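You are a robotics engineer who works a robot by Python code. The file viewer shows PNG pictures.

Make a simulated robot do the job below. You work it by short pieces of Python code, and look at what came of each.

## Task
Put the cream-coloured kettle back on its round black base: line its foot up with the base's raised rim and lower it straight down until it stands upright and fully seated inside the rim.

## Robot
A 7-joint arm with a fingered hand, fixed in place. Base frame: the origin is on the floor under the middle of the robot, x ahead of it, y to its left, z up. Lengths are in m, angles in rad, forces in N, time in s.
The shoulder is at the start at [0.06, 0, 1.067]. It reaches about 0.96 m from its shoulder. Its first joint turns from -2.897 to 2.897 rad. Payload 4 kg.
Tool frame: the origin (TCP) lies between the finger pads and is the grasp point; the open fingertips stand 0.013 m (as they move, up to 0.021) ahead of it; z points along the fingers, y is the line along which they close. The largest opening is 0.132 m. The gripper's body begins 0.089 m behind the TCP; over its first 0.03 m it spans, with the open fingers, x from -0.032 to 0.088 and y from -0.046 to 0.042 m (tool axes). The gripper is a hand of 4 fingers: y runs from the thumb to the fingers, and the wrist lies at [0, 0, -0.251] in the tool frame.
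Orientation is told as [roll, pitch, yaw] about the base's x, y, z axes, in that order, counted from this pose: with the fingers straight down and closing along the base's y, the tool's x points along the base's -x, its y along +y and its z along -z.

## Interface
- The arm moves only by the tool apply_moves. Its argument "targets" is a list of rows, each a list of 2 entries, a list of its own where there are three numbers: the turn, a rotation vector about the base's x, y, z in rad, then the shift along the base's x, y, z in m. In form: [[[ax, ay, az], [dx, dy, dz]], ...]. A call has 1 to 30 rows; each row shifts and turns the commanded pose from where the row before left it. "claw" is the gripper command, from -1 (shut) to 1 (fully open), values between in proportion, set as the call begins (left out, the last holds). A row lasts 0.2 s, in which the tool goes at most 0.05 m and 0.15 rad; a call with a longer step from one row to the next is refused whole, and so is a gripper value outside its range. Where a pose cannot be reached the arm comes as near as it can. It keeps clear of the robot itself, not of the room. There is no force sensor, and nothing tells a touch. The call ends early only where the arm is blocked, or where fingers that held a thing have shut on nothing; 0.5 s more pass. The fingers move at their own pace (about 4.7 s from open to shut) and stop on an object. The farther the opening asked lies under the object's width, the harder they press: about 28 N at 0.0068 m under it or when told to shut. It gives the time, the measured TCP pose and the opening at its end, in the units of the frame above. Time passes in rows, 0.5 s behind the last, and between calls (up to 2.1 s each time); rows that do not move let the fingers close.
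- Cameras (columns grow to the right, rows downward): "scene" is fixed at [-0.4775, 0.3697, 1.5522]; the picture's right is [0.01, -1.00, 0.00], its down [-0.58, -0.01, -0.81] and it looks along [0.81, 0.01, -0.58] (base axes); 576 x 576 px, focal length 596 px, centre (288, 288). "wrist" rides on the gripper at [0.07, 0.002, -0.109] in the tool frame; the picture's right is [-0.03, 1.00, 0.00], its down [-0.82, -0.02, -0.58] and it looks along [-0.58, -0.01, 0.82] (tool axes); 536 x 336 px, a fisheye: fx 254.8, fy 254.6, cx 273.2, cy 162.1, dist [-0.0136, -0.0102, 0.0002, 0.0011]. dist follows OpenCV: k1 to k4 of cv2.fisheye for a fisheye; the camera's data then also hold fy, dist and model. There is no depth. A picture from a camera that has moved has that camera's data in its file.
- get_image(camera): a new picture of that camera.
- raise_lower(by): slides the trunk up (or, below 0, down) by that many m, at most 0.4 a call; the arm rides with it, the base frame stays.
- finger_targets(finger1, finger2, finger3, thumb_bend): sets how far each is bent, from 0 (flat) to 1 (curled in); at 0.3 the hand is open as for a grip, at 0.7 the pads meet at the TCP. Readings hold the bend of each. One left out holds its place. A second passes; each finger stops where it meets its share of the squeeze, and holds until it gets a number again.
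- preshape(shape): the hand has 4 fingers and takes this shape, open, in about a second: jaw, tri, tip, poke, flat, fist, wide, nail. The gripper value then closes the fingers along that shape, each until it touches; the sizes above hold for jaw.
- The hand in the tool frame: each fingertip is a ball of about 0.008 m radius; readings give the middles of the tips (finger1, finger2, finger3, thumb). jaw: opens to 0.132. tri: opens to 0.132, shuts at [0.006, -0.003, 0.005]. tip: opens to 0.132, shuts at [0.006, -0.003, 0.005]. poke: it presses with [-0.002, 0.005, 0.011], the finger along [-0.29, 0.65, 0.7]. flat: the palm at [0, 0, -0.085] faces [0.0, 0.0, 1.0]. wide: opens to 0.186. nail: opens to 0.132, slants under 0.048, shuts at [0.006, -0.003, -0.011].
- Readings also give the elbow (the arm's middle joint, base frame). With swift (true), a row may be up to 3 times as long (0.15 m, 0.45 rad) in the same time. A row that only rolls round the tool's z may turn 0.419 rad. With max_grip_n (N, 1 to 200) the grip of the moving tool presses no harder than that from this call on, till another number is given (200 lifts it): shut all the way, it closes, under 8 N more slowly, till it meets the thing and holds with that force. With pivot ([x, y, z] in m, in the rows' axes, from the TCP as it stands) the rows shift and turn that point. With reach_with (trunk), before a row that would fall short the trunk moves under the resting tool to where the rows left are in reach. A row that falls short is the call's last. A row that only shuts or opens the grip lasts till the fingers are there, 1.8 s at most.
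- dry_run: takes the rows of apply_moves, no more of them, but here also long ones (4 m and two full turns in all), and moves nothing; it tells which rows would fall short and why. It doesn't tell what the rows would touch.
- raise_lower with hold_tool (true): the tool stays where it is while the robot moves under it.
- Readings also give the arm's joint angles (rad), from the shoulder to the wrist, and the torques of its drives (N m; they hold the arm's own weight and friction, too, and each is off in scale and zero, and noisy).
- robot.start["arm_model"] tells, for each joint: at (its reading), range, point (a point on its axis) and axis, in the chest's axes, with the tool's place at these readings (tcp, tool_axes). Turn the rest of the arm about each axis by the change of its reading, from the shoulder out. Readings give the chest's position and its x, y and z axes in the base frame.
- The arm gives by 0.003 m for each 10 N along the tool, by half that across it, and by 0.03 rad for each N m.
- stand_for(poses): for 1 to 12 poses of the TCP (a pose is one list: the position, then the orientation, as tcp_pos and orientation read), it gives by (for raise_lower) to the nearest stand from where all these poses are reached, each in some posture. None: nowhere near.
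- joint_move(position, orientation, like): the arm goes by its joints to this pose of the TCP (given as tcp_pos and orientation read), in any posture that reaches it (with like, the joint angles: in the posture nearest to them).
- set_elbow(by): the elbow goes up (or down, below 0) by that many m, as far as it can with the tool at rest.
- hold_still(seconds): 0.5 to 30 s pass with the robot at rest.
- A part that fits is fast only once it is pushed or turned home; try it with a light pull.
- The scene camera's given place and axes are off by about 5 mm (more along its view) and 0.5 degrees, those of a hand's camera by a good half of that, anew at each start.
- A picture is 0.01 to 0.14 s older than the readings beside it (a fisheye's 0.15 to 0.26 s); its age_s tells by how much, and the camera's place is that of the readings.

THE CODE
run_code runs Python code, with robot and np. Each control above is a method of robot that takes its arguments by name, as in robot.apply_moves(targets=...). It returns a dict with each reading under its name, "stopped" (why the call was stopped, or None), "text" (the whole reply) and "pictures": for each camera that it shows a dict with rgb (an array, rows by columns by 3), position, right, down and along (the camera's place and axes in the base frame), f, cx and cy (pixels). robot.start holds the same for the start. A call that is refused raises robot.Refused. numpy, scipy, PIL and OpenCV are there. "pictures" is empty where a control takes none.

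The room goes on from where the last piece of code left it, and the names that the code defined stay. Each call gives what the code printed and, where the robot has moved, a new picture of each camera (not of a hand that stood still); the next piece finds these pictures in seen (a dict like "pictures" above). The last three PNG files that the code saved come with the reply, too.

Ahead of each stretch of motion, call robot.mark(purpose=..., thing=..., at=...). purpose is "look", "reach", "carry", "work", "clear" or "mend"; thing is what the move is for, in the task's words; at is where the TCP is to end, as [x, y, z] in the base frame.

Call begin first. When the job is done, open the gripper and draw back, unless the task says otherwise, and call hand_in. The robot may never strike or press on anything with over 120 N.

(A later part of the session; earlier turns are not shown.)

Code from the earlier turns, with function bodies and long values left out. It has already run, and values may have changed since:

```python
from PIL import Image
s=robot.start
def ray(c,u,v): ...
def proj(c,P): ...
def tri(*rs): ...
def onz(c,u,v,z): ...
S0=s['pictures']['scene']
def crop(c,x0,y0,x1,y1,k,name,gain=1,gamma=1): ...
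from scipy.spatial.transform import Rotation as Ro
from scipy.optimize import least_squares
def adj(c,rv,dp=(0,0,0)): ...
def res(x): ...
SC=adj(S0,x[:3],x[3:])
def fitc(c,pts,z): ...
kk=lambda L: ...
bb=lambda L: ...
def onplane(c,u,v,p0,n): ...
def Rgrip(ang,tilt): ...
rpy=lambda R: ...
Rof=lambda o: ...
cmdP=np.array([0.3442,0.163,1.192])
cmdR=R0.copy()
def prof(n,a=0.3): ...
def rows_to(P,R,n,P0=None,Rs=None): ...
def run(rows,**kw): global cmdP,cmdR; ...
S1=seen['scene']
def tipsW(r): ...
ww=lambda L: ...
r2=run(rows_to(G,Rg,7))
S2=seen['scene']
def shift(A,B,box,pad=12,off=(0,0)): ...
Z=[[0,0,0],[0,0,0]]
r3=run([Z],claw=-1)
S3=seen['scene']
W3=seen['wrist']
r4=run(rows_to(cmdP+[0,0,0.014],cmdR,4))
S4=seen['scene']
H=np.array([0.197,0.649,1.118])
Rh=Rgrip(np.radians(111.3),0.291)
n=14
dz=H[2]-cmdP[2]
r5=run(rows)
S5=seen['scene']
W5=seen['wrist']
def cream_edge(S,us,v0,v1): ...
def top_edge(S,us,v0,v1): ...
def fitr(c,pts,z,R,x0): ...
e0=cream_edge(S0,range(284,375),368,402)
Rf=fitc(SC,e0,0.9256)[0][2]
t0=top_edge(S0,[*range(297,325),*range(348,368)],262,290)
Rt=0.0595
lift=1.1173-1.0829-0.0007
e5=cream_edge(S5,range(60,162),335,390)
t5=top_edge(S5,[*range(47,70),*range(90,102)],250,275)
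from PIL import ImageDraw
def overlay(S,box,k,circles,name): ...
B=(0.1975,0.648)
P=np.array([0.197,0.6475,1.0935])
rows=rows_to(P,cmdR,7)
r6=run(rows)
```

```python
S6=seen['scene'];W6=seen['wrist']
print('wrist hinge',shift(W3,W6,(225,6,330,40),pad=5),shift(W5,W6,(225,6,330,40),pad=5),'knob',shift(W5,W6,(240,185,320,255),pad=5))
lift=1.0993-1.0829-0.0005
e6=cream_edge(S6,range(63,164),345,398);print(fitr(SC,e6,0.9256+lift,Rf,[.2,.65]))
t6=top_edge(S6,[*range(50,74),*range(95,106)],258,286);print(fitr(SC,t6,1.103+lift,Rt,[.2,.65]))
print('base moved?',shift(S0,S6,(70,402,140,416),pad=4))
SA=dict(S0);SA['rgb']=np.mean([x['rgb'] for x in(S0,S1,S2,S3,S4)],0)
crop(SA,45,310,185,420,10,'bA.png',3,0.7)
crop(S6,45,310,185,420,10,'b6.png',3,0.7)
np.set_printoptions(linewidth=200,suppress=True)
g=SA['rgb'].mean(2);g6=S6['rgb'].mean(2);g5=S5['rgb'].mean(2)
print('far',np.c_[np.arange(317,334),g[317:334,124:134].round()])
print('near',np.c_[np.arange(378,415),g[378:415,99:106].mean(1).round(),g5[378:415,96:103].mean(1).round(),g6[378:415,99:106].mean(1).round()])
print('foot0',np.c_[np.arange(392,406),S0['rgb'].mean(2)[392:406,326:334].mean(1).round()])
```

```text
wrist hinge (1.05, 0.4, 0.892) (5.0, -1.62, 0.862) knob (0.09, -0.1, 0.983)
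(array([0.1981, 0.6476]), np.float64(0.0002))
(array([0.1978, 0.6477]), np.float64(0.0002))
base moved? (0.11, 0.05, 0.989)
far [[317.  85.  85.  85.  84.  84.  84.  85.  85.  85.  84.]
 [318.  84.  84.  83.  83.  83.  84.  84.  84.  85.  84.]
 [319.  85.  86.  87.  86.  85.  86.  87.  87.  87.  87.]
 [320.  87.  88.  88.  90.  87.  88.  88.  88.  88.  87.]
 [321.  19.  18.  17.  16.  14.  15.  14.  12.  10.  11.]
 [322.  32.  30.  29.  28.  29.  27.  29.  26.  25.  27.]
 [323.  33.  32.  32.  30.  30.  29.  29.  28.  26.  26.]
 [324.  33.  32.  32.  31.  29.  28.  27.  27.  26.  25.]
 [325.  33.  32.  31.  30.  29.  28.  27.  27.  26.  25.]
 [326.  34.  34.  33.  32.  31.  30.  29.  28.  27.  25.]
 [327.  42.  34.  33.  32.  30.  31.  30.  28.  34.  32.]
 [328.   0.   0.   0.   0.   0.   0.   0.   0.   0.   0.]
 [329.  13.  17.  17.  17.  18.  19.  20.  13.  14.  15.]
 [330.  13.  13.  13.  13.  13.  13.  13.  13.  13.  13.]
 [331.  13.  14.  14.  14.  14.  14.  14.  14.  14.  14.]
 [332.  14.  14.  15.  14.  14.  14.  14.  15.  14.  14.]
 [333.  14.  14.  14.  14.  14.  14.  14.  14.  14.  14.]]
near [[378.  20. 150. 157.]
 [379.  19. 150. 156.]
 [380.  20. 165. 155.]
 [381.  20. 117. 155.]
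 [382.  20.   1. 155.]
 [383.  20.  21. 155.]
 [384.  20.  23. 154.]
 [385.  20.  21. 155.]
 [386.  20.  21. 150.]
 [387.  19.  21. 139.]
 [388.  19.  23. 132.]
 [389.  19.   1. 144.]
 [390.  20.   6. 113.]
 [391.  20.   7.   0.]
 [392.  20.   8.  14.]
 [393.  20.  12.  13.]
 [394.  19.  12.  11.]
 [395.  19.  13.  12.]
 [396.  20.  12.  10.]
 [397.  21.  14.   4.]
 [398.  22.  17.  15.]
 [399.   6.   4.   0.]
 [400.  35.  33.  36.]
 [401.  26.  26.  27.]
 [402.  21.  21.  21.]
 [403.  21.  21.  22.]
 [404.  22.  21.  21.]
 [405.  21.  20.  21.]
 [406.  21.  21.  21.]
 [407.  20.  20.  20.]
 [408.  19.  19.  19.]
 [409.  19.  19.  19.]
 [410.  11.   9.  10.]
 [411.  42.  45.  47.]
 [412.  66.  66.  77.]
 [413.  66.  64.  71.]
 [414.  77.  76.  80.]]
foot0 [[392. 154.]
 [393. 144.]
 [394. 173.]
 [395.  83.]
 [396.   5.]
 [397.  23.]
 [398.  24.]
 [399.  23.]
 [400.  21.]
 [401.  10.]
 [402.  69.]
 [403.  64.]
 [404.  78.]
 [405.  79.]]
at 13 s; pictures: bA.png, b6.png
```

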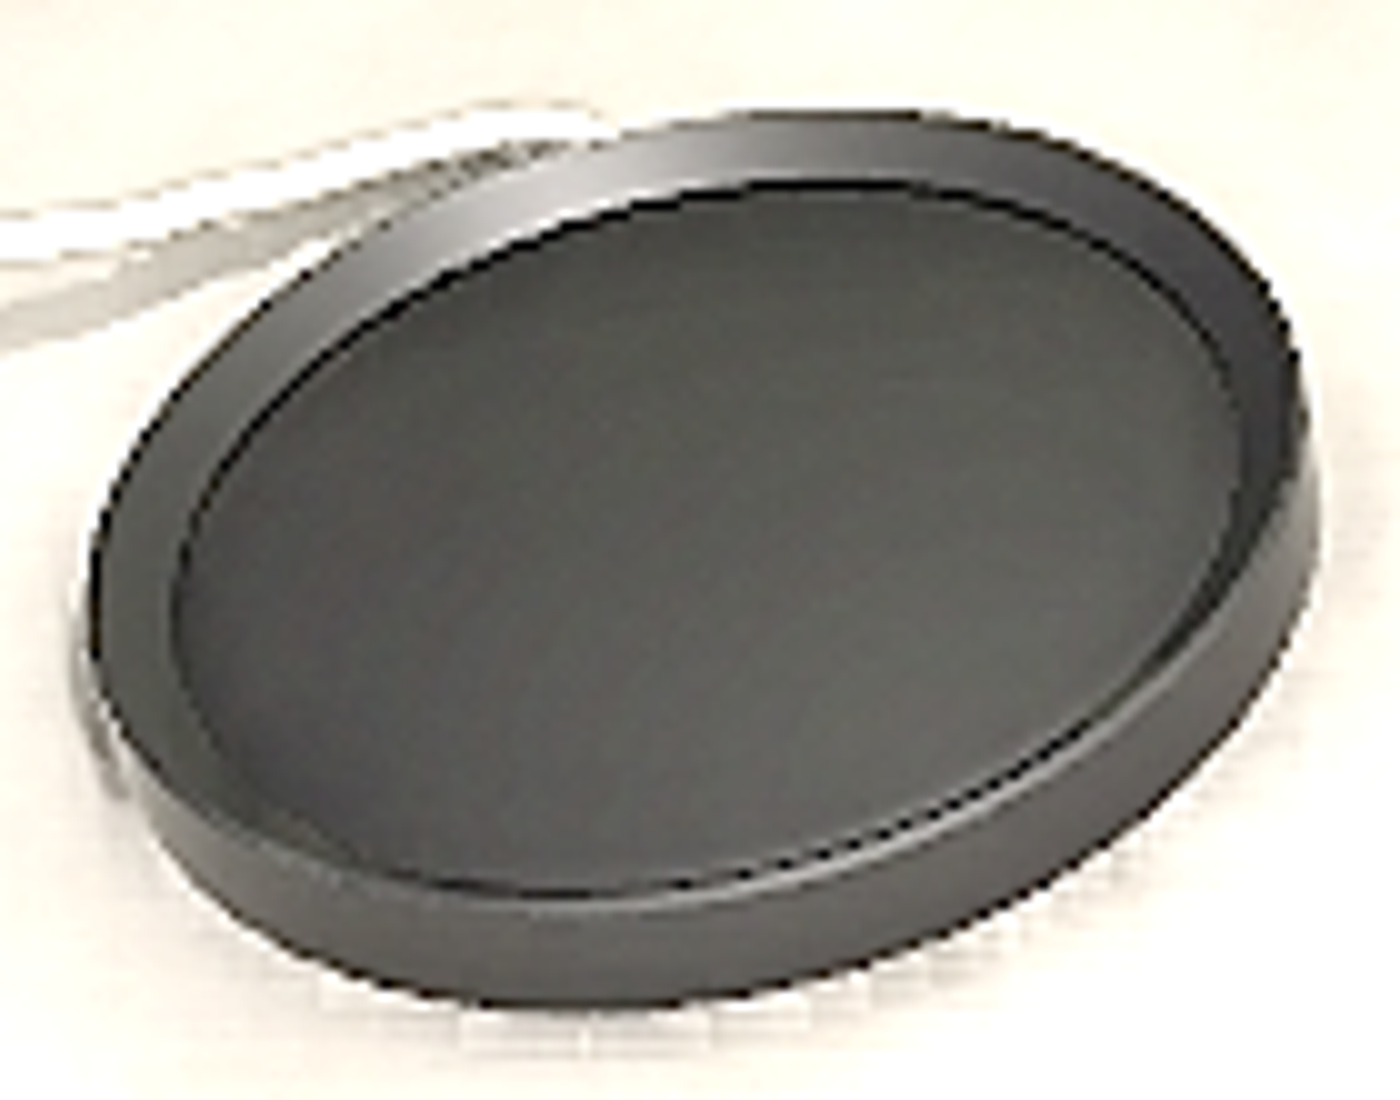

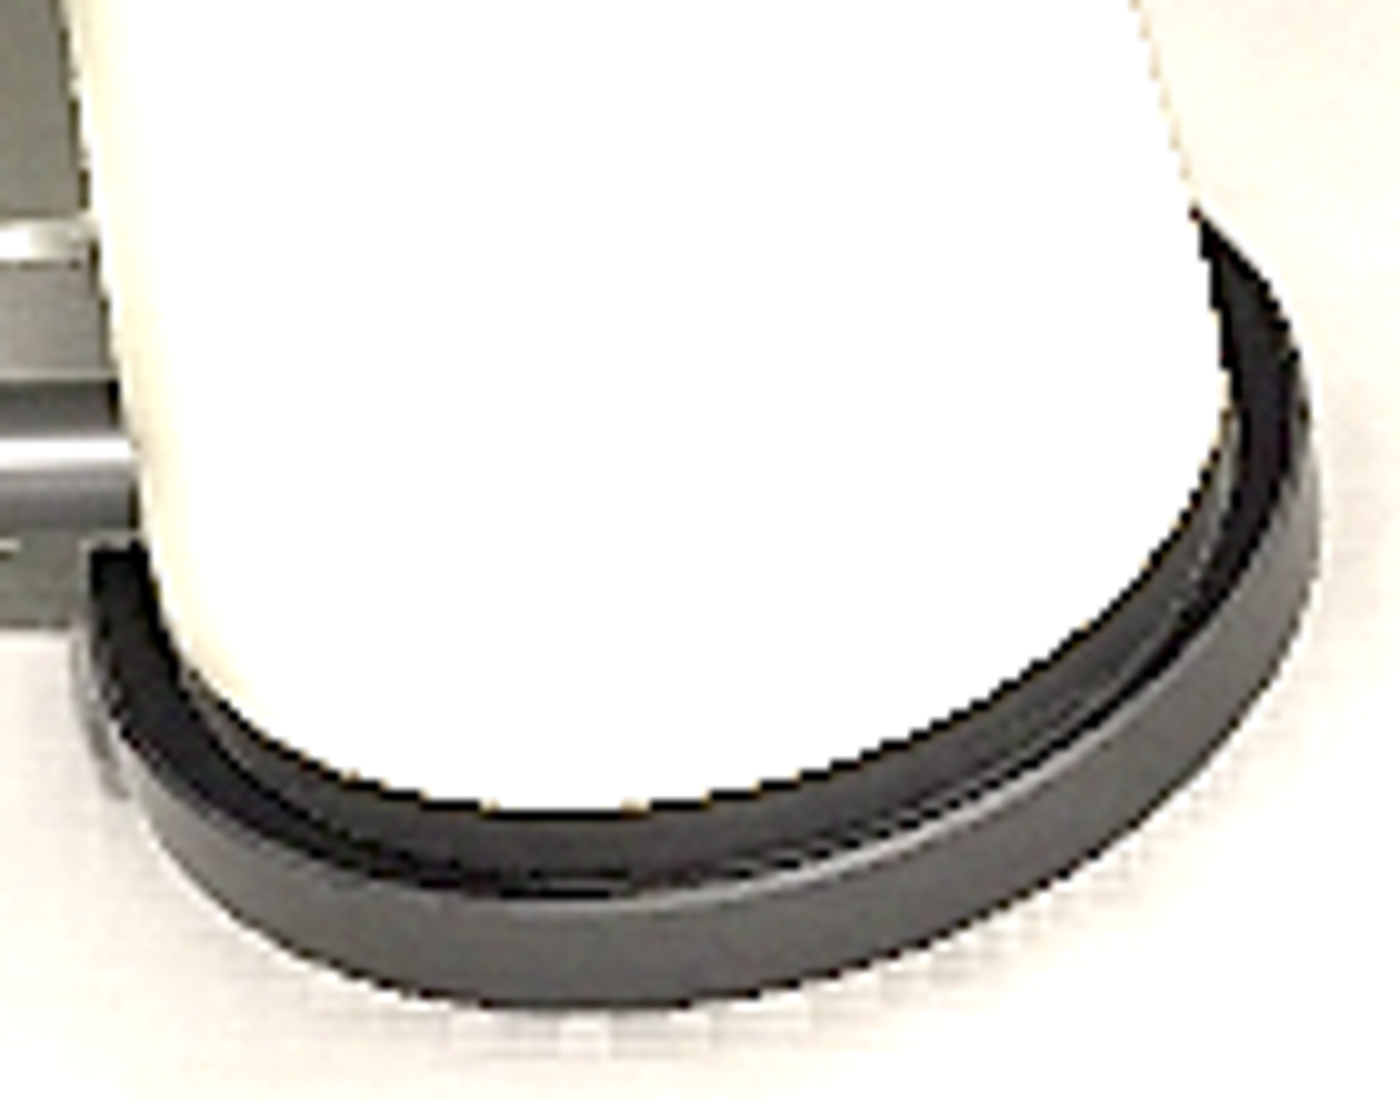

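```python
from scipy.ndimage import map_coordinates,gaussian_filter
def radial(S,c,z,r0,r1,angs,mode):
    g=gaussian_filter(S['rgb'].astype(float).mean(2),0.5);out=[];rr=np.linspace(r0,r1,81)
    for a in np.radians(angs):
        uv=proj(SC,np.c_[c[0]+rr*np.cos(a),c[1]+rr*np.sin(a),0*rr+z])
        p=map_coordinates(g,[uv[:,1]-.5,uv[:,0]-.5],order=3)
        j={'up':lambda:np.gradient(p).argmax(),'down':lambda:np.gradient(p).argmin(),'min':lambda:p.argmin(),'max':lambda:p.argmax()}[mode]()
        out.append(uv[j])
    return np.array(out)
va=23
far=radial(SA,B,0.9325,0.085,0.096,np.arange(va-80,va+81,3),'up')
nearb=radial(SA,B,0.913,0.086,0.097,np.arange(va+100,va+261,3),'up')
dark=radial(SA,B,0.924,0.076,0.085,np.r_[np.arange(va-85,va+86,3),np.arange(va+150,va+215,3)],'min')
hl=radial(SA,B,0.9325,0.085,0.093,np.arange(va+150,va+215,3),'max')
ft=radial(S0,(0.2056,0.325),0.913,0.074,0.084,np.arange(112,246,3),'up')
print('foot',fitc(SC,ft,0.913))
print('near bottom',fitc(SC,nearb,0.913),fitc(SC,nearb,0.915))
for z in(0.932,0.935,0.938): print(z,'far top',fitc(SC,far,z),'with highlight',fitc(SC,np.r_[far,hl],z))
for z in(0.923,0.926,0.929): print(z,'dark',fitc(SC,dark,z))
P=np.array([onz(SC,u,v,0.913) for u,v in ft]);print('foot radii',np.linalg.norm(P[:,:2]-[0.2062,0.3243],axis=1)[::4].round(4))
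P=np.array([onz(SC,u,v,0.929) for u,v in dark]);print('dark radii about kettle',np.linalg.norm(P[:,:2]-[0.1981,0.6476],axis=1)[::3].round(4))
```

```text
foot (array([0.2041388 , 0.3242645 , 0.07855121]), np.float64(0.0003864509147063211))
near bottom (array([0.19601575, 0.64673207, 0.09023829]), np.float64(0.0033466979037618805)) (array([0.19390324, 0.64587215, 0.08995549]), np.float64(0.0033362096995560586))
0.932 far top (array([0.19896125, 0.6485964 , 0.08966113]), np.float64(0.005510830610343062)) with highlight (array([0.198236  , 0.64825469, 0.09025135]), np.float64(0.0056987722588602435))
0.935 far top (array([0.19568098, 0.64725791, 0.08922671]), np.float64(0.005484130124695813)) with highlight (array([0.19495924, 0.64691785, 0.08981408]), np.float64(0.005671161179117382))
0.938 far top (array([0.1924007 , 0.64591941, 0.08879229]), np.float64(0.005457429639542696)) with highlight (array([0.19168248, 0.64558101, 0.0893768 ]), np.float64(0.005643550099418568))
0.923 dark (array([0.19878726, 0.64775215, 0.07952305]), np.float64(0.005279493264340004))
0.926 dark (array([0.19555481, 0.64643686, 0.07914328]), np.float64(0.005254280110497445))
0.929 dark (array([0.19232236, 0.64512158, 0.0787635 ]), np.float64(0.005229066956330575))
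foot radii [0.0794 0.0797 0.0801 0.0802 0.0802 0.0809 0.0804 0.0807 0.0808 0.0803 0.0797 0.0794]
dark radii about kettle [0.0789 0.0779 0.0769 0.0758 0.075  0.0745 0.074  0.0727 0.0716 0.0713 0.0713 0.0725 0.0731 0.0735 0.0747 0.0756 0.0764 0.0775 0.0772 0.0843 0.0843 0.084  0.0832 0.084  0.084  0.0843 0.084 ]
at 13 s; pictures: none, as the robot has not moved
```

```python
am=s['arm_model']
def fk(q):
    R=np.eye(3);t=np.zeros(3);pts=[];ax=[]
    for i in range(7):
        p=R@np.array(am['point'][i])+t;a=R@np.array(am['axis'][i]);pts.append(p);ax.append(a)
        Q=Ro.from_rotvec(a*(q[i]-am['at'][i])).as_matrix();R=Q@R;t=Q@(t-p)+p
    return R@np.array(am['tcp'])+t,np.array(pts),np.array(ax)
def JT(q,off):
    p,pts,ax=fk(q);p=p+off
    return np.c_[np.cross(ax,p-pts),ax]
for nm,ra,rb in[('set down',r5,r6),('lift',r2,r4)]:
    dt=np.array(rb['joint torques'])-ra['joint torques'];A=-JT(rb['joint angles'],np.array([0,0,-0.172]))
    w=1/np.array([.6,.8,.5,.5,.15,.15,.1])
    x=np.linalg.lstsq(A*w[:,None],dt*w,rcond=None)[0];cov=np.linalg.inv((A*w[:,None]).T@(A*w[:,None]))
    print(nm,dt.round(2),'wrench at foot',x.round(2),'sd',np.sqrt(np.diag(cov)).round(2),'cop',np.round([-x[4]/x[2],x[3]/x[2]],3));print('  pure 18N',(A[:,2]*18).round(2))
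cc=lambda L:[(45+u/10,310+v/10) for u,v in L]
inner=cc([(168,620),(190,520),(260,410),(380,305),(520,232),(680,190),(830,179),(980,192),(1110,238),(1200,315),(1243,420),(1228,520),(1160,630),(1020,750),(830,845),(570,888),(400,875),(290,828),(205,740)])
for z in(0.923,0.925,0.927,0.929): print(z,fitc(SC,inner,z))
def fitrob(pts,z):
    P=np.array([onz(SC,u,v,z) for u,v in pts])[:,:2]
    r=least_squares(lambda x:np.linalg.norm(P-x[:2],axis=1)-x[2],[.198,.648,.085],loss='cauchy',f_scale=0.0004);return r.x.round(4),np.median(np.abs(r.fun)).round(5)
print('bottom',fitrob(nearb,0.911),'top',fitrob(far,0.932),fitrob(np.r_[far,hl],0.932))
crop(S6,40,190,170,320,9,'s6.png',1.2,0.6);print((proj(SC,tipsW(r6))-[40,190])*9)
crop(S3,290,200,420,330,9,'s3.png',1.2,0.6);print((proj(SC,tipsW(r3))-[290,200])*9)
crop(S0,250,305,310,385,14,'sw.png',3,0.7)
```

```text
set down [-0.33 10.45 -1.6   7.38 -1.04  1.81 -0.01] wrench at foot [ 2.28  4.73 17.55 -1.18  1.28  0.27] sd [1.45 4.9  1.77 2.14 0.6  0.24] cop [-0.073 -0.067]
  pure 18N [-0.   11.5  -2.02  6.83 -0.6   1.12  0.  ]
lift [-0.6  -3.5  -0.2  -6.69  1.21 -0.61 -0.01] wrench at foot [ -2.82  -5.97 -16.45   2.09  -1.36  -0.35] sd [1.72 2.4  1.45 1.02 0.73 0.19] cop [-0.083 -0.127]
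  pure 18N [-0.    5.49  0.4   6.37 -0.95  0.51 -0.  ]
0.923 (array([0.20076235, 0.6492518 , 0.08034999]), np.float64(0.0019160954267079117))
0.925 (array([0.1986011 , 0.64837017, 0.08009418]), np.float64(0.0019099949922702364))
0.927 (array([0.19643984, 0.64748854, 0.07983836]), np.float64(0.0019038945563229076))
0.929 (array([0.19427859, 0.64660691, 0.07958254]), np.float64(0.0018977941215113647))
bottom (array([0.1986, 0.6479, 0.0909]), np.float64(0.00015)) top (array([0.197 , 0.6475, 0.0907]), np.float64(0.00021)) (array([0.198 , 0.6478, 0.09  ]), np.float64(0.00021))
[[328.05223513 524.36026411]
 [553.10149556 523.99381603]
 [662.35217253 969.52922831]
 [390.44029276 949.26555445]]
[[ 95.888153   501.40966378]
 [276.96501699 497.42093437]
 [632.51685814 941.83652652]
 [401.16880561 925.69342938]]
at 13 s; pictures: s6.png, s3.png, sw.png
```

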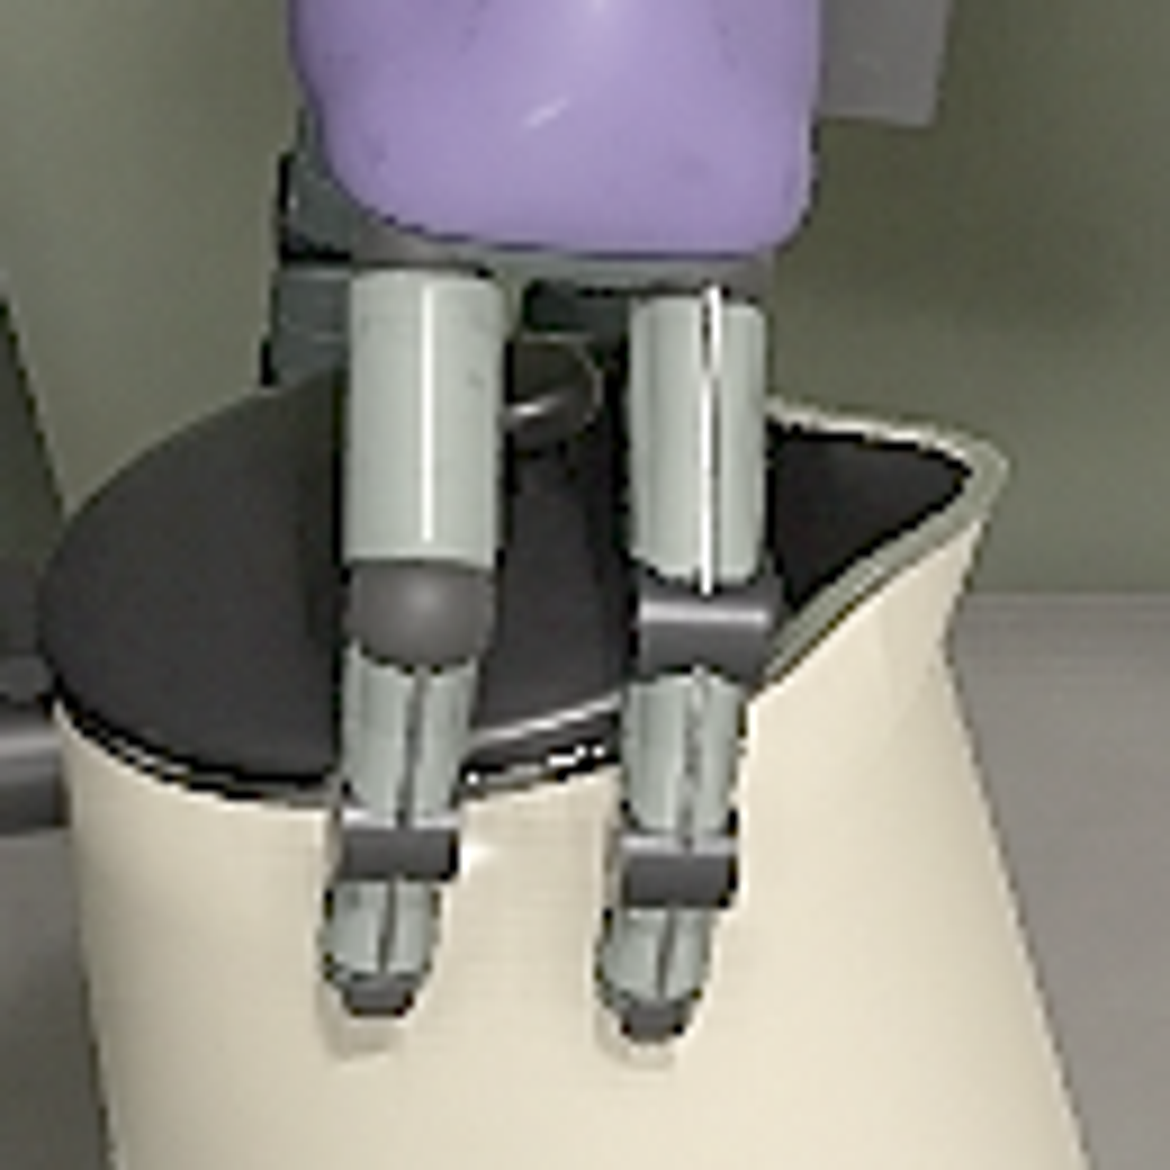

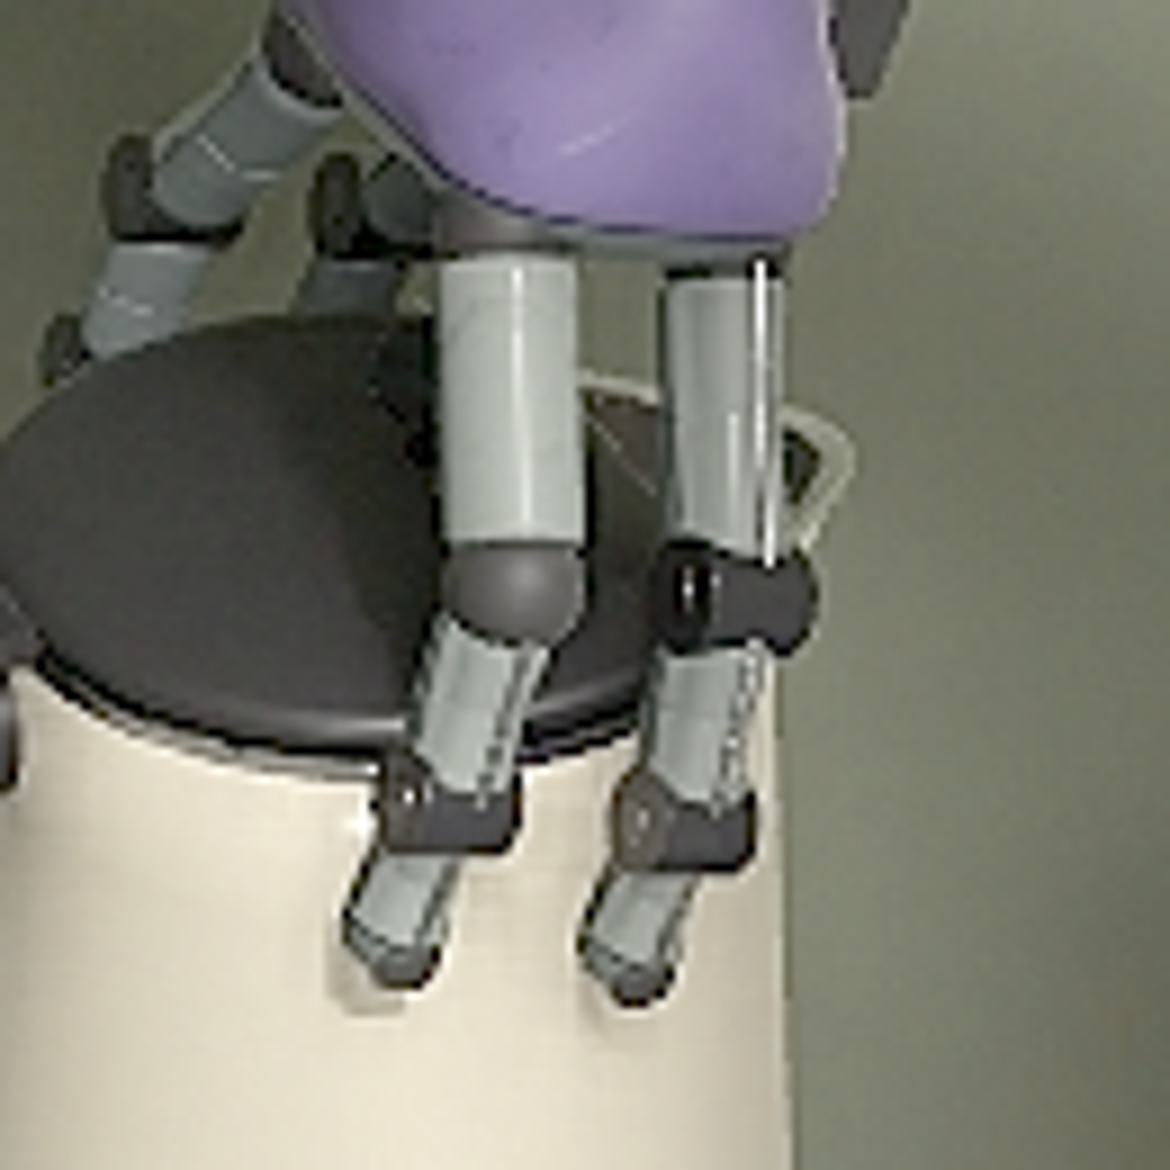

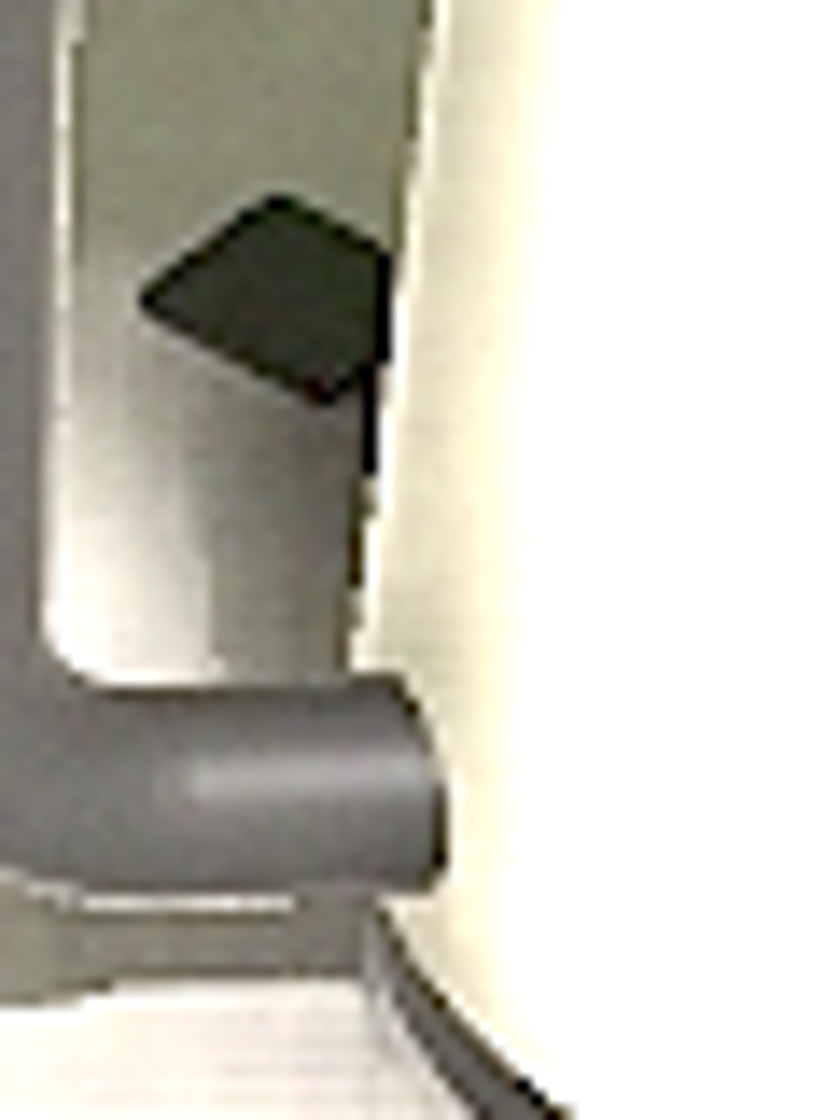

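```python
def avg(cam,n=5):
    ps=[robot.get_image(camera=cam)['pictures'][cam] for _ in range(n)];o=dict(ps[-1]);o['rgb']=np.mean([p['rgb'] for p in ps],0);return o
S6a=avg('scene');W6a=avg('wrist',3)
def polar(S,c,z,r0=0.066,r1=0.098,a0=80,a1=330,gain=5):
    g=S['rgb'].astype(float).mean(2);A,Rr=np.meshgrid(np.radians(np.linspace(a0,a1,1250)),np.linspace(r0,r1,321))
    uv=proj(SC,np.c_[c[0]+(Rr*np.cos(A)).ravel(),c[1]+(Rr*np.sin(A)).ravel(),np.full(A.size,z)])
    p=map_coordinates(g,[uv[:,1]-.5,uv[:,0]-.5],order=1).reshape(A.shape)
    o=np.repeat(np.clip(p*gain,0,255)[...,None],3,2).astype(np.uint8)
    for r_,col in((0.075,(0,255,0)),(0.080,(255,0,0)),(0.085,(0,255,0)),(0.090,(0,255,255))): o[int(round((r_-r0)/1e-4)),::8]=col
    return o
Bc=(0.1984,0.6479)
Image.fromarray(np.vstack([polar(SA,Bc,0.9254),polar(S6a,Bc,0.9254),polar(S0,(0.2062,0.3243),0.911,gain=2.5),polar(S5,(0.1981,0.6494),0.911+0.0337)])).save('pol.png')
Image.fromarray(polar(SA,Bc,0.9254,a0=-160,a1=200)).save('pol2.png')
```

```text
at 13 s; pictures: pol.png, pol2.png
```

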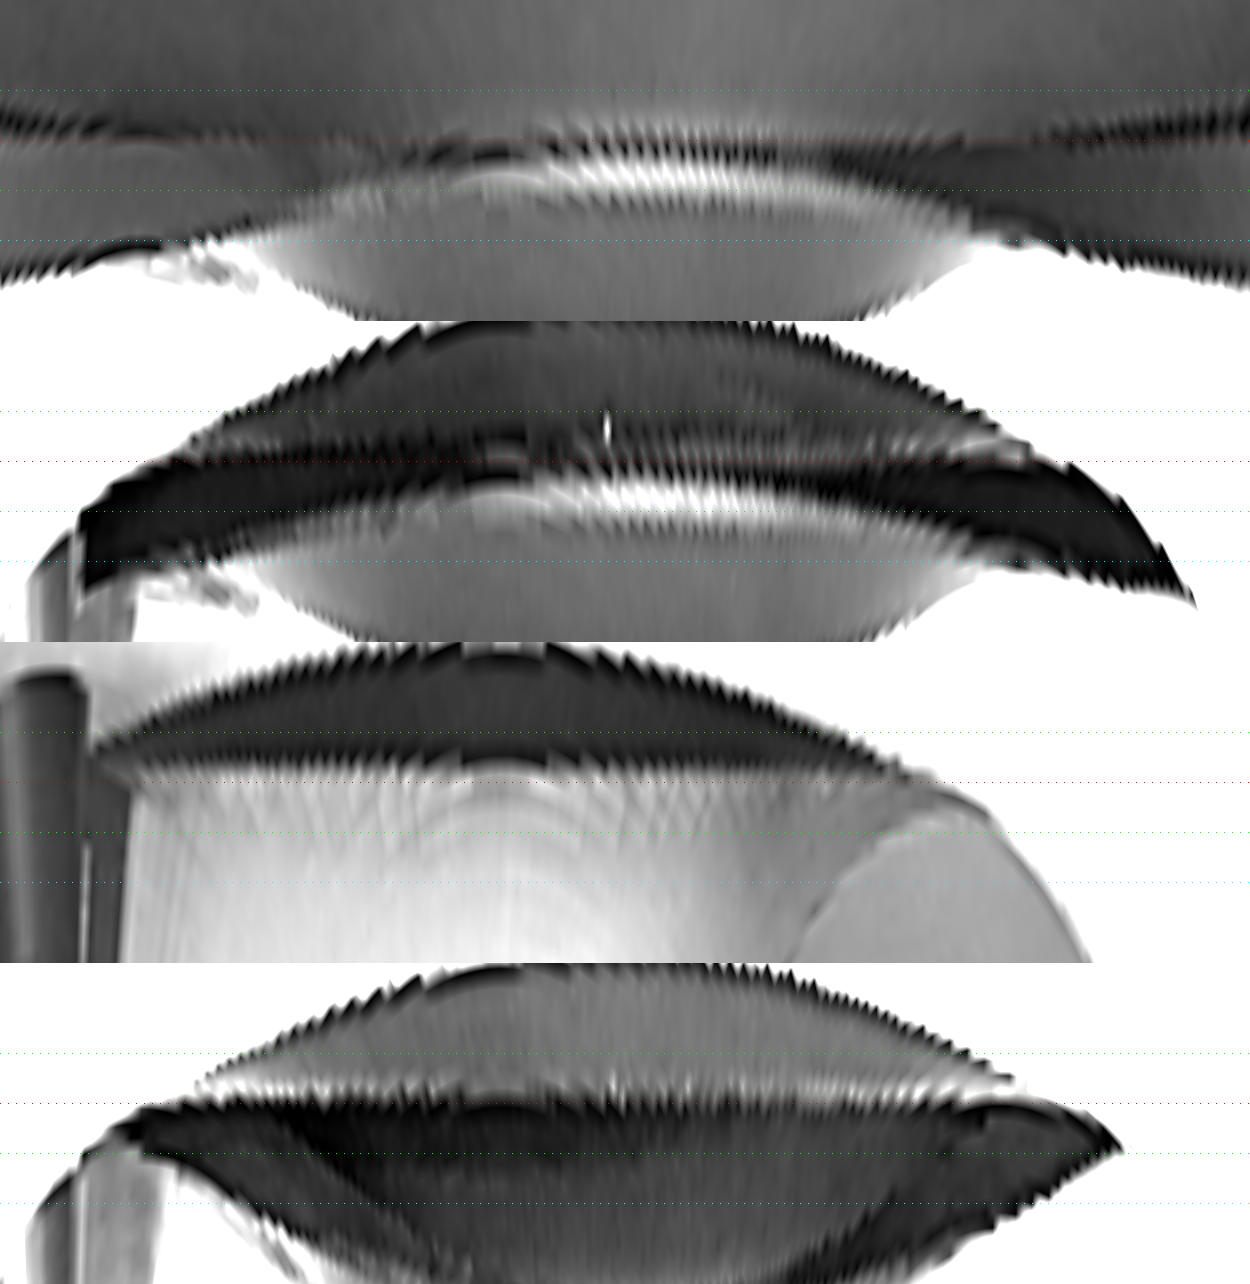

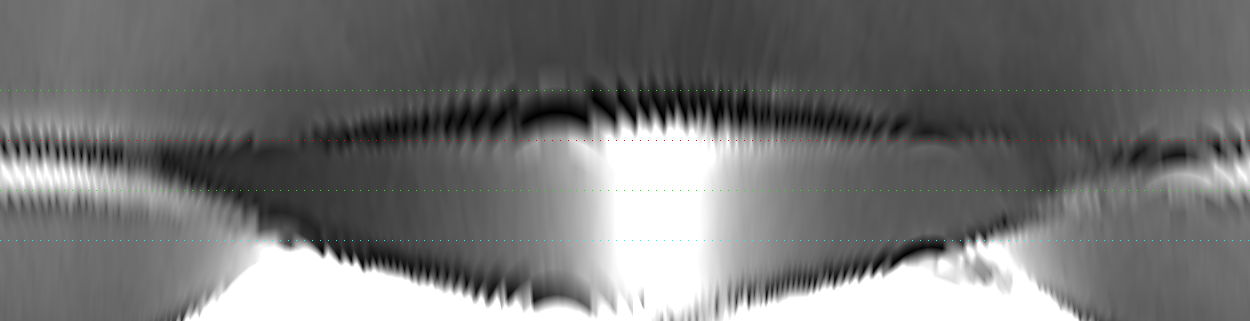

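```python
robot.mark(purpose='clear',thing='cream-coloured kettle',at=[0.197,0.6475,1.0985])
r7=run([Z,[[0,0,0],[0,0,0.002]],[[0,0,0],[0,0,0.002]],[[0,0,0],[0,0,0.001]]],claw=1)
```

```text
t: 15.3
tcp_pos: [0.1955, 0.6476, 1.098]
orientation: [0.004, 0.292, -1.194]
finger_gap: 0.1314
shape: jaw
bend: [0.3, 0.3, 0.29, 0.3]
fingertips: [[0.0177, 0.0738, 0.0052], [-0.0179, 0.0757, 0.0054], [-0.0179, -0.0753, 0.0055], [0.0175, -0.0738, 0.0054]]
joint angles: [-1.105, 0.737, 0.426, 0.93, -0.138, 1.265, 1.042]
joint torques: [-0.15, -19.16, 0.9, -8.7, 0.18, -0.21, -0.06]
elbow: [0.1673, 0.2499, 1.3217]
joints allow a turn about the tool's z of: [2.094, -4.363]
trunk travel left (down, up): [-0.512, 0.078]
chest position: [0.0006, 0.0003, 1.0667]
chest axes: [[1.0, 0.0, -0.0001], [0.0, 1.0, -0.0001], [0.0001, 0.0001, 1.0]]
cmd [0.197  0.6475 1.0985] [ 0.     0.291 -1.199]
at 15 s; pictures: scene, wrist
```

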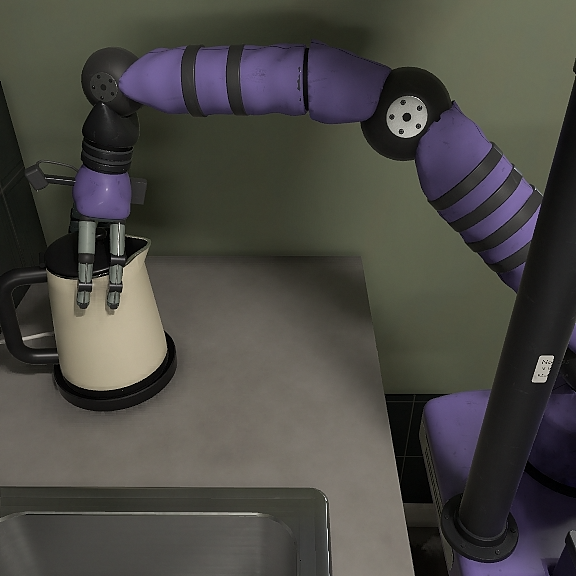

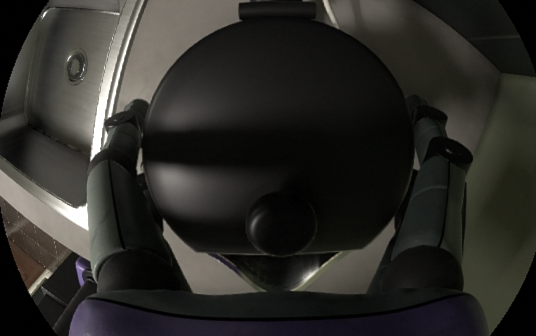

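```python
S7=seen['scene'];W7=seen['wrist']
print('spout',shift(S6a,S7,(130,230,158,270),pad=4),'handle',shift(S6a,S7,(6,262,60,292),pad=4),'foot',shift(S6a,S7,(75,368,145,394),pad=4))
e7=cream_edge(S7,range(63,164),345,398);print(fitr(SC,e7,0.9256+lift,Rf,[.2,.65]))
t7=top_edge(S7,[*range(50,73),*range(96,106)],258,286);print(fitr(SC,t7,1.103+lift,Rt,[.2,.65]))
print(robot.dry_run(targets=[[[0,0,0],(-0.05*cmdR[:,2]).tolist()],[[0,0,0],[0.02,-0.05,0.06]]])['text'])
```

```text
Traceback (most recent call last):
  File "code23", line 3, in <module>
    print('spout',shift(S6a,S7,(130,230,158,270),pad=4),'handle',shift(S6a,S7,(6,262,60,292),pad=4),'foot',shift(S6a,S7,(75,368,145,394),pad=4))
                  ~~~~~^^^^^^^^^^^^^^^^^^^^^^^^^^^^^^^^
  File "code11", line 7, in shift
    T=g(A['rgb'])[y0:y1,x0:x1];I=g(B['rgb'])[max(0,y0+off[1]-pad):y1+off[1]+pad,x0+off[0]-pad:x1+off[0]+pad]
      ~^^^^^^^^^^
  File "code11", line 6, in <lambda>
    x0,y0,x1,y1=box;g=lambda a:cv2.cvtColor(a,cv2.COLOR_RGB2GRAY).astype(np.float32)
                               ~~~~~~~~~~~~^^^^^^^^^^^^^^^^^^^^^^
cv2.error: OpenCV(4.12.0) /io/opencv/modules/imgproc/src/color.simd_helpers.hpp:94: error: (-2:Unspecified error) in function 'cv::impl::{anonymous}::CvtHelper<VScn, VDcn, VDepth, sizePolicy>::CvtHelper(cv::InputArray, cv::OutputArray, int) [with VScn = cv::impl::{anonymous}::Set<3, 4>; VDcn = cv::impl::{anonymous}::Set<1>; VDepth = cv::impl::{anonymous}::Set<0, 2, 5>; cv::impl::{anonymous}::SizePolicy sizePolicy = cv::impl::<unnamed>::NONE; cv::InputArray = const cv::_InputArray&; cv::OutputArray = const cv::_OutputArray&]'
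> Unsupported depth of input image:
>     'VDepth::contains(depth)'
> where
>     'depth' is 6 (CV_64F)
at 15 s; pictures: none, as the robot has not moved
```

```python
print('spout',shift(S6,S7,(130,230,158,270),pad=4),'handle',shift(S6,S7,(6,262,60,292),pad=4),'foot',shift(S6,S7,(75,368,145,394),pad=4))
e7=cream_edge(S7,range(63,164),345,398);print(fitr(SC,e7,0.9256+lift,Rf,[.2,.65]))
t7=top_edge(S7,[*range(50,73),*range(96,106)],258,286);print(fitr(SC,t7,1.103+lift,Rt,[.2,.65]))
print(robot.dry_run(targets=[[[0,0,0],(-0.05*cmdR[:,2]).tolist()],[[0,0,0],[0.02,-0.05,0.06]]])['text'])
```

```text
spout (-0.11, -0.05, 0.987) handle (-0.12, 0.02, 0.987) foot (-0.21, -0.02, 0.995)
(array([0.1982, 0.6478]), np.float64(0.0002))
(array([0.198 , 0.6482]), np.float64(0.0003))
every row is in reach
fingertips at the last pose, as now bent (base frame): [[0.284, 0.628, 1.207], [0.297, 0.596, 1.196], [0.157, 0.541, 1.196], [0.146, 0.574, 1.206]]
at 15 s; pictures: scene, wrist
```

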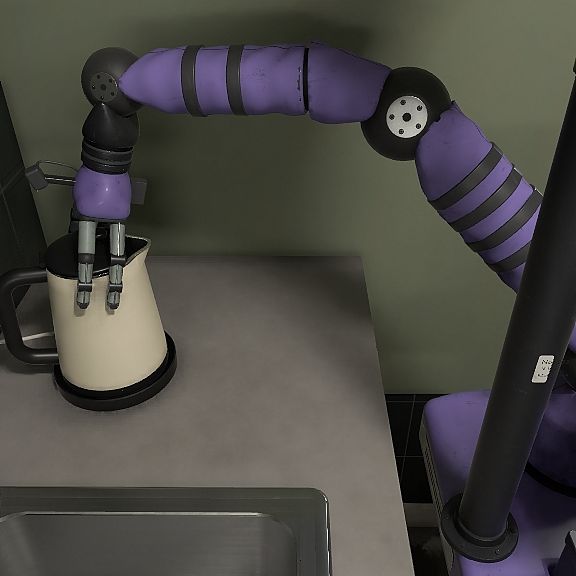

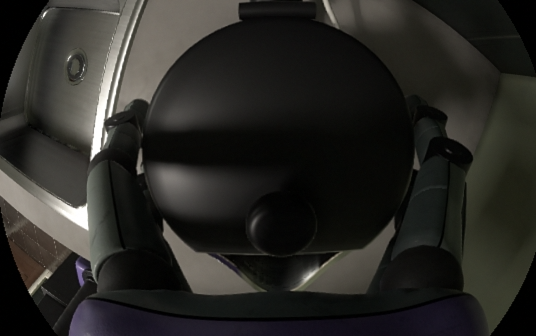

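```python
h=np.array([np.cos(np.radians(111.3)),np.sin(np.radians(111.3)),0])
P0=cmdP.copy();P1=P0+np.array([0,0,0.085])-0.012*h;P2=P0+np.array([0,0,0.115])-0.05*h;P3=P0+np.array([0,0,0.125])-0.15*h
robot.mark(purpose='clear',thing='cream-coloured kettle',at=P3.tolist())
t=np.r_[0,np.cumsum(prof(10))][:,None]
pts=(1-t)**3*P0+3*(1-t)**2*t*P1+3*(1-t)*t**2*P2+t**3*P3
rows=[[[0,0,0],d.tolist()] for d in np.diff(pts,axis=0)]
dr=robot.dry_run(targets=rows)['text'];print(dr)
if dr.startswith('every row'): r8=run(rows)
```

```text
every row is in reach
fingertips at the last pose, as now bent (base frame): [[0.313, 0.551, 1.224], [0.326, 0.52, 1.213], [0.187, 0.465, 1.213], [0.175, 0.497, 1.223]]
t: 17.7
tcp_pos: [0.2509, 0.5062, 1.2222]
orientation: [0.002, 0.293, -1.197]
finger_gap: 0.1315
shape: jaw
bend: [0.3, 0.3, 0.3, 0.3]
fingertips: [[0.0177, 0.0738, 0.0052], [-0.0179, 0.0757, 0.0054], [-0.0179, -0.0753, 0.0055], [0.0175, -0.0738, 0.0054]]
joint angles: [-0.819, 0.377, 0.454, 1.141, 0.024, 1.435, 0.853]
joint torques: [-0.63, -13.39, 0.31, -9.17, 0.14, -0.1, -0.02]
elbow: [0.1617, 0.1345, 1.3987]
joints allow a turn about the tool's z of: [2.269, -4.363]
trunk travel left (down, up): [-0.512, 0.078]
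chest position: [0.0007, 0.0002, 1.0667]
chest axes: [[1.0, 0.0, -0.0002], [0.0, 1.0, -0.0001], [0.0002, 0.0001, 1.0]]
cmd [0.2515 0.5077 1.2235] [ 0.     0.291 -1.199]
at 18 s; pictures: scene, wrist
```

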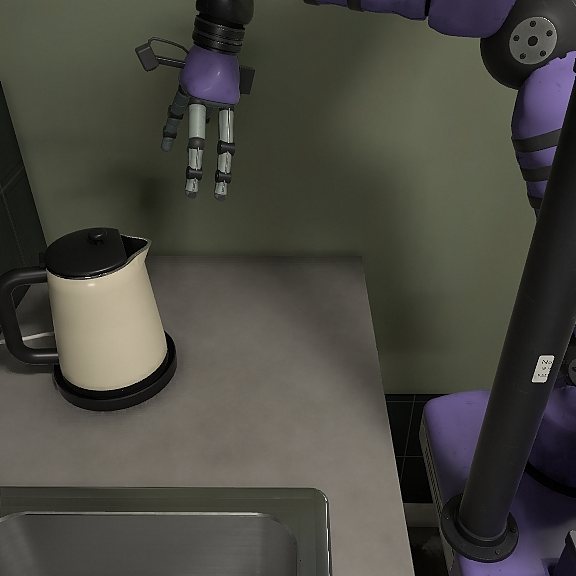

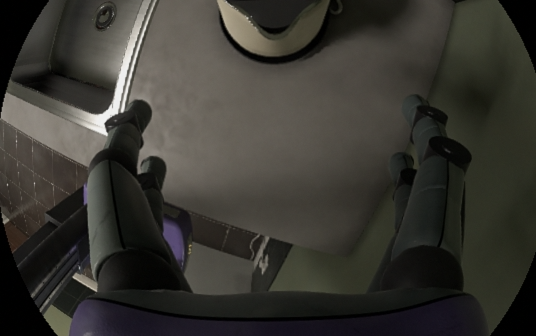

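```python
S8=seen['scene'];W8=avg('wrist',6)
print(shift(S7,S8,(130,230,158,270),pad=4),shift(S7,S8,(75,368,145,394),pad=4),'base',shift(S0,S8,(70,402,140,416),pad=4))
crop(W8,205,0,355,80,10,'w8.png',2.5,0.6)
crop(S8,0,215,200,420,6,'s8.png',1.3,0.6)
```

```text
(-0.03, 0.02, 0.986) (-0.02, 0.02, 1.0) base (0.07, 0.04, 0.991)
at 18 s; pictures: w8.png, s8.png
```

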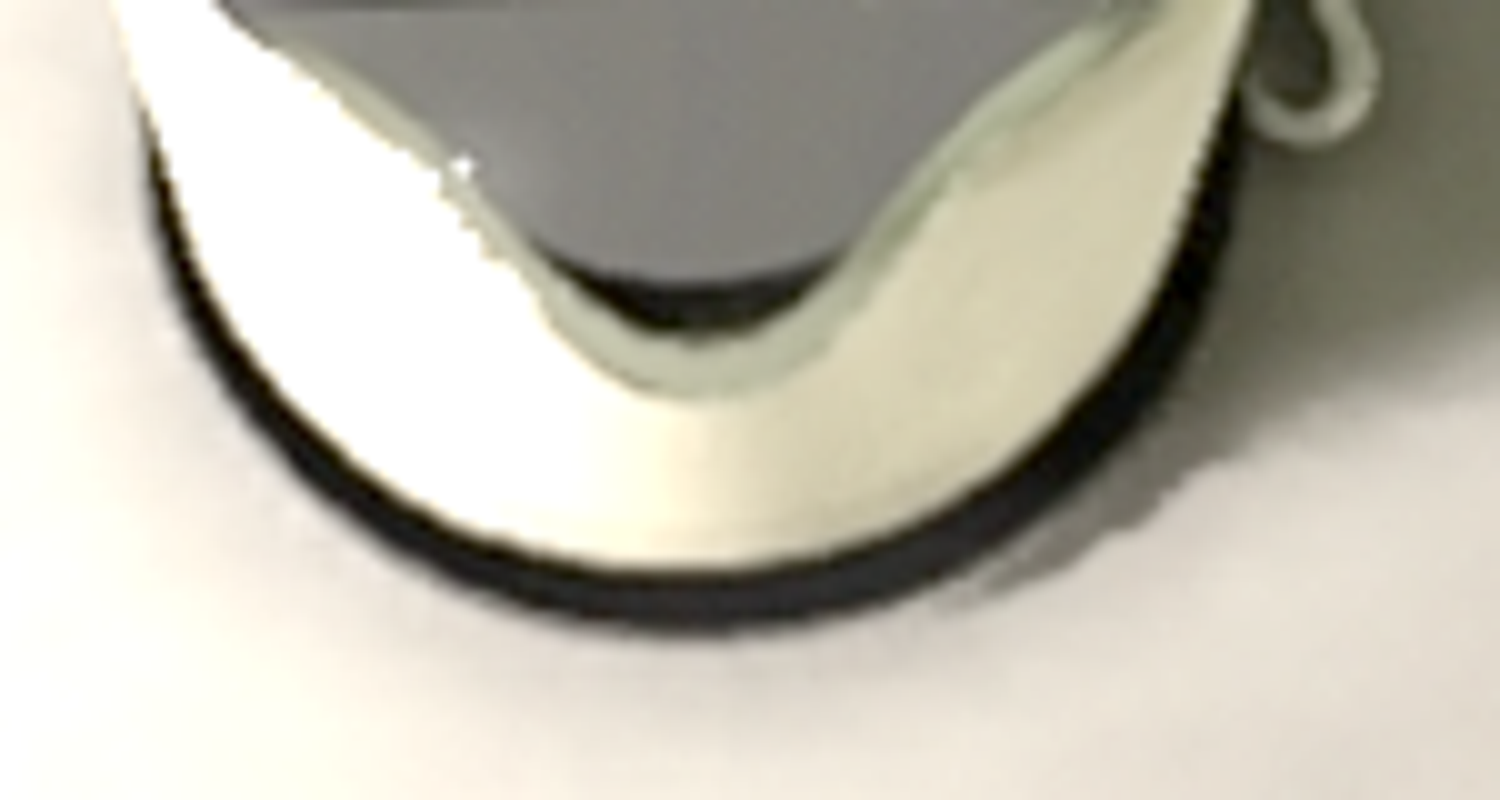

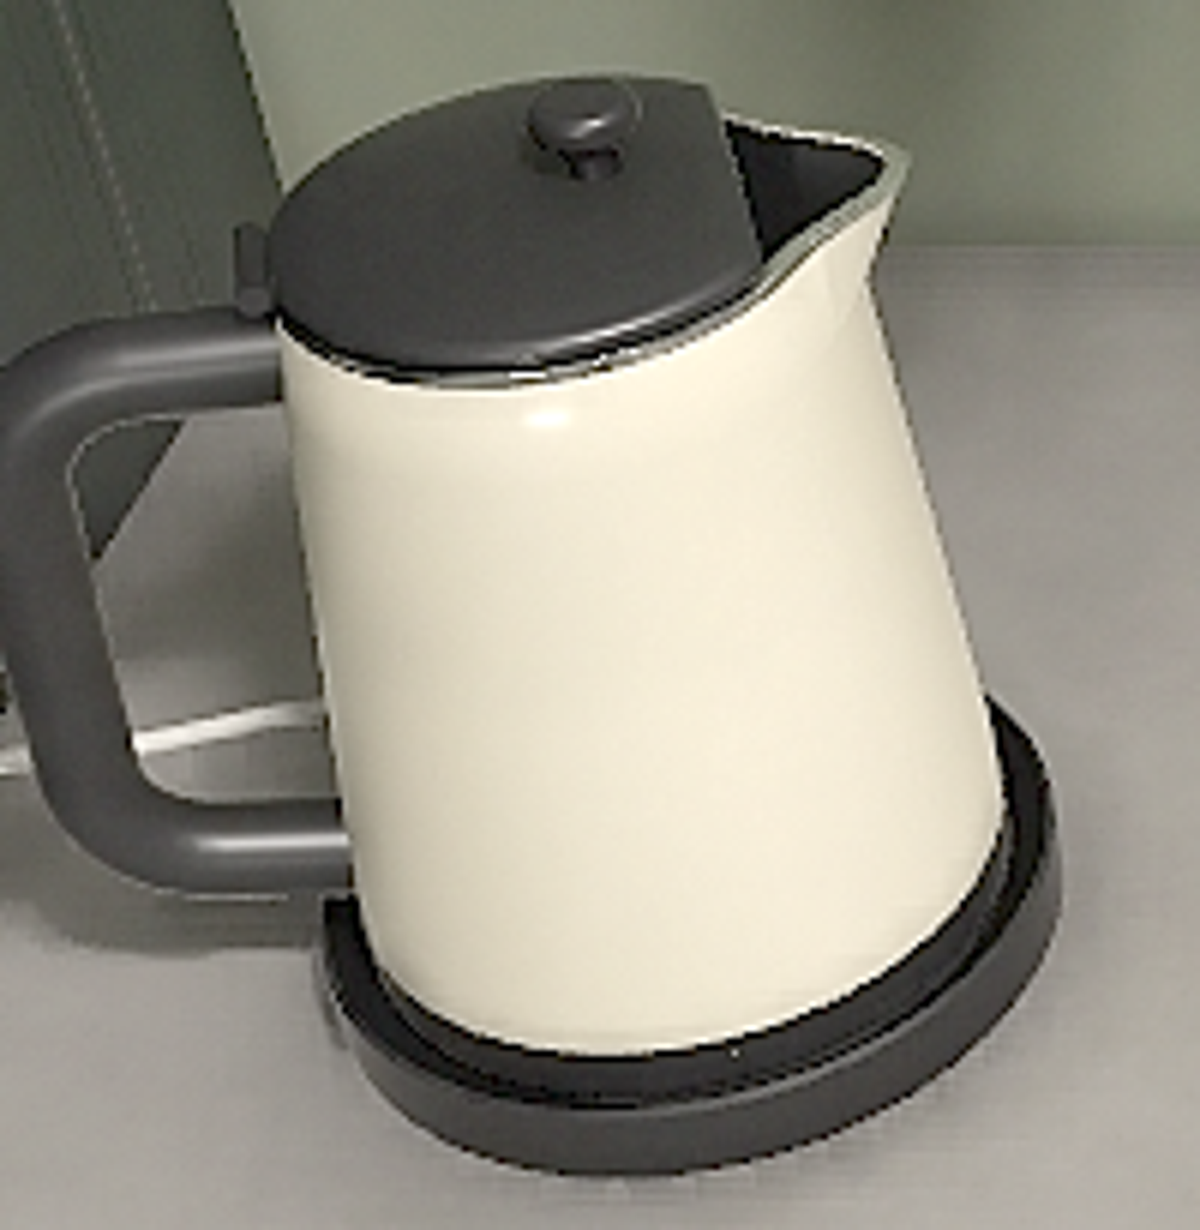

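```python
g=W8['rgb'].mean(2);rr=np.linspace(0.068,0.104,145);inn=[];outr=[]
for a in np.radians(np.arange(291-75,291+76,5)):
    uv=proj(W8,np.c_[0.198+rr*np.cos(a),0.648+rr*np.sin(a),0*rr+0.935]);p=map_coordinates(g,[uv[:,1]-.5,uv[:,0]-.5],order=3);gr=np.gradient(p)
    inn.append(uv[gr.argmin()]);outr.append(uv[gr.argmax()])
    print(round(np.degrees(a)),rr[gr.argmin()].round(4),rr[gr.argmax()].round(4),(rr[gr.argmax()]-rr[gr.argmin()]).round(4))
print(fitc(W8,inn[2:-2],0.943),fitc(W8,outr,0.932))
```

```text
216 0.08 0.0867 0.0067
221 0.0792 0.0865 0.0072
226 0.0788 0.0865 0.0077
231 0.0782 0.0865 0.0082
236 0.0785 0.0867 0.0082
241 0.078 0.0865 0.0085
246 0.0775 0.0872 0.0097
251 0.078 0.0875 0.0095
256 0.078 0.0875 0.0095
261 0.0782 0.0878 0.0095
266 0.0785 0.0892 0.0107
271 0.078 0.0902 0.0122
276 0.078 0.0882 0.0102
281 0.0785 0.0908 0.0122
286 0.0782 0.0905 0.0122
291 0.078 0.0908 0.0127
296 0.0785 0.0908 0.0122
301 0.0785 0.091 0.0125
306 0.0788 0.0908 0.012
311 0.0788 0.0912 0.0125
316 0.079 0.091 0.012
321 0.0792 0.0912 0.012
326 0.0788 0.0982 0.0195
331 0.0792 0.099 0.0198
336 0.0792 0.1013 0.022
341 0.079 0.1013 0.0223
346 0.0795 0.1038 0.0242
351 0.0802 0.0915 0.0112
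356 0.081 0.0918 0.0107
361 0.0815 0.091 0.0095
366 0.0825 0.0905 0.008
(array([0.19908551, 0.6479712 , 0.07862316]), np.float64(0.0007547792462444108)) (array([0.20335517, 0.64892172, 0.09048743]), np.float64(0.008617021558781038))
at 18 s; pictures: none, as the robot has not moved
```

Request:
hand_in()

```text
Handed in.
```

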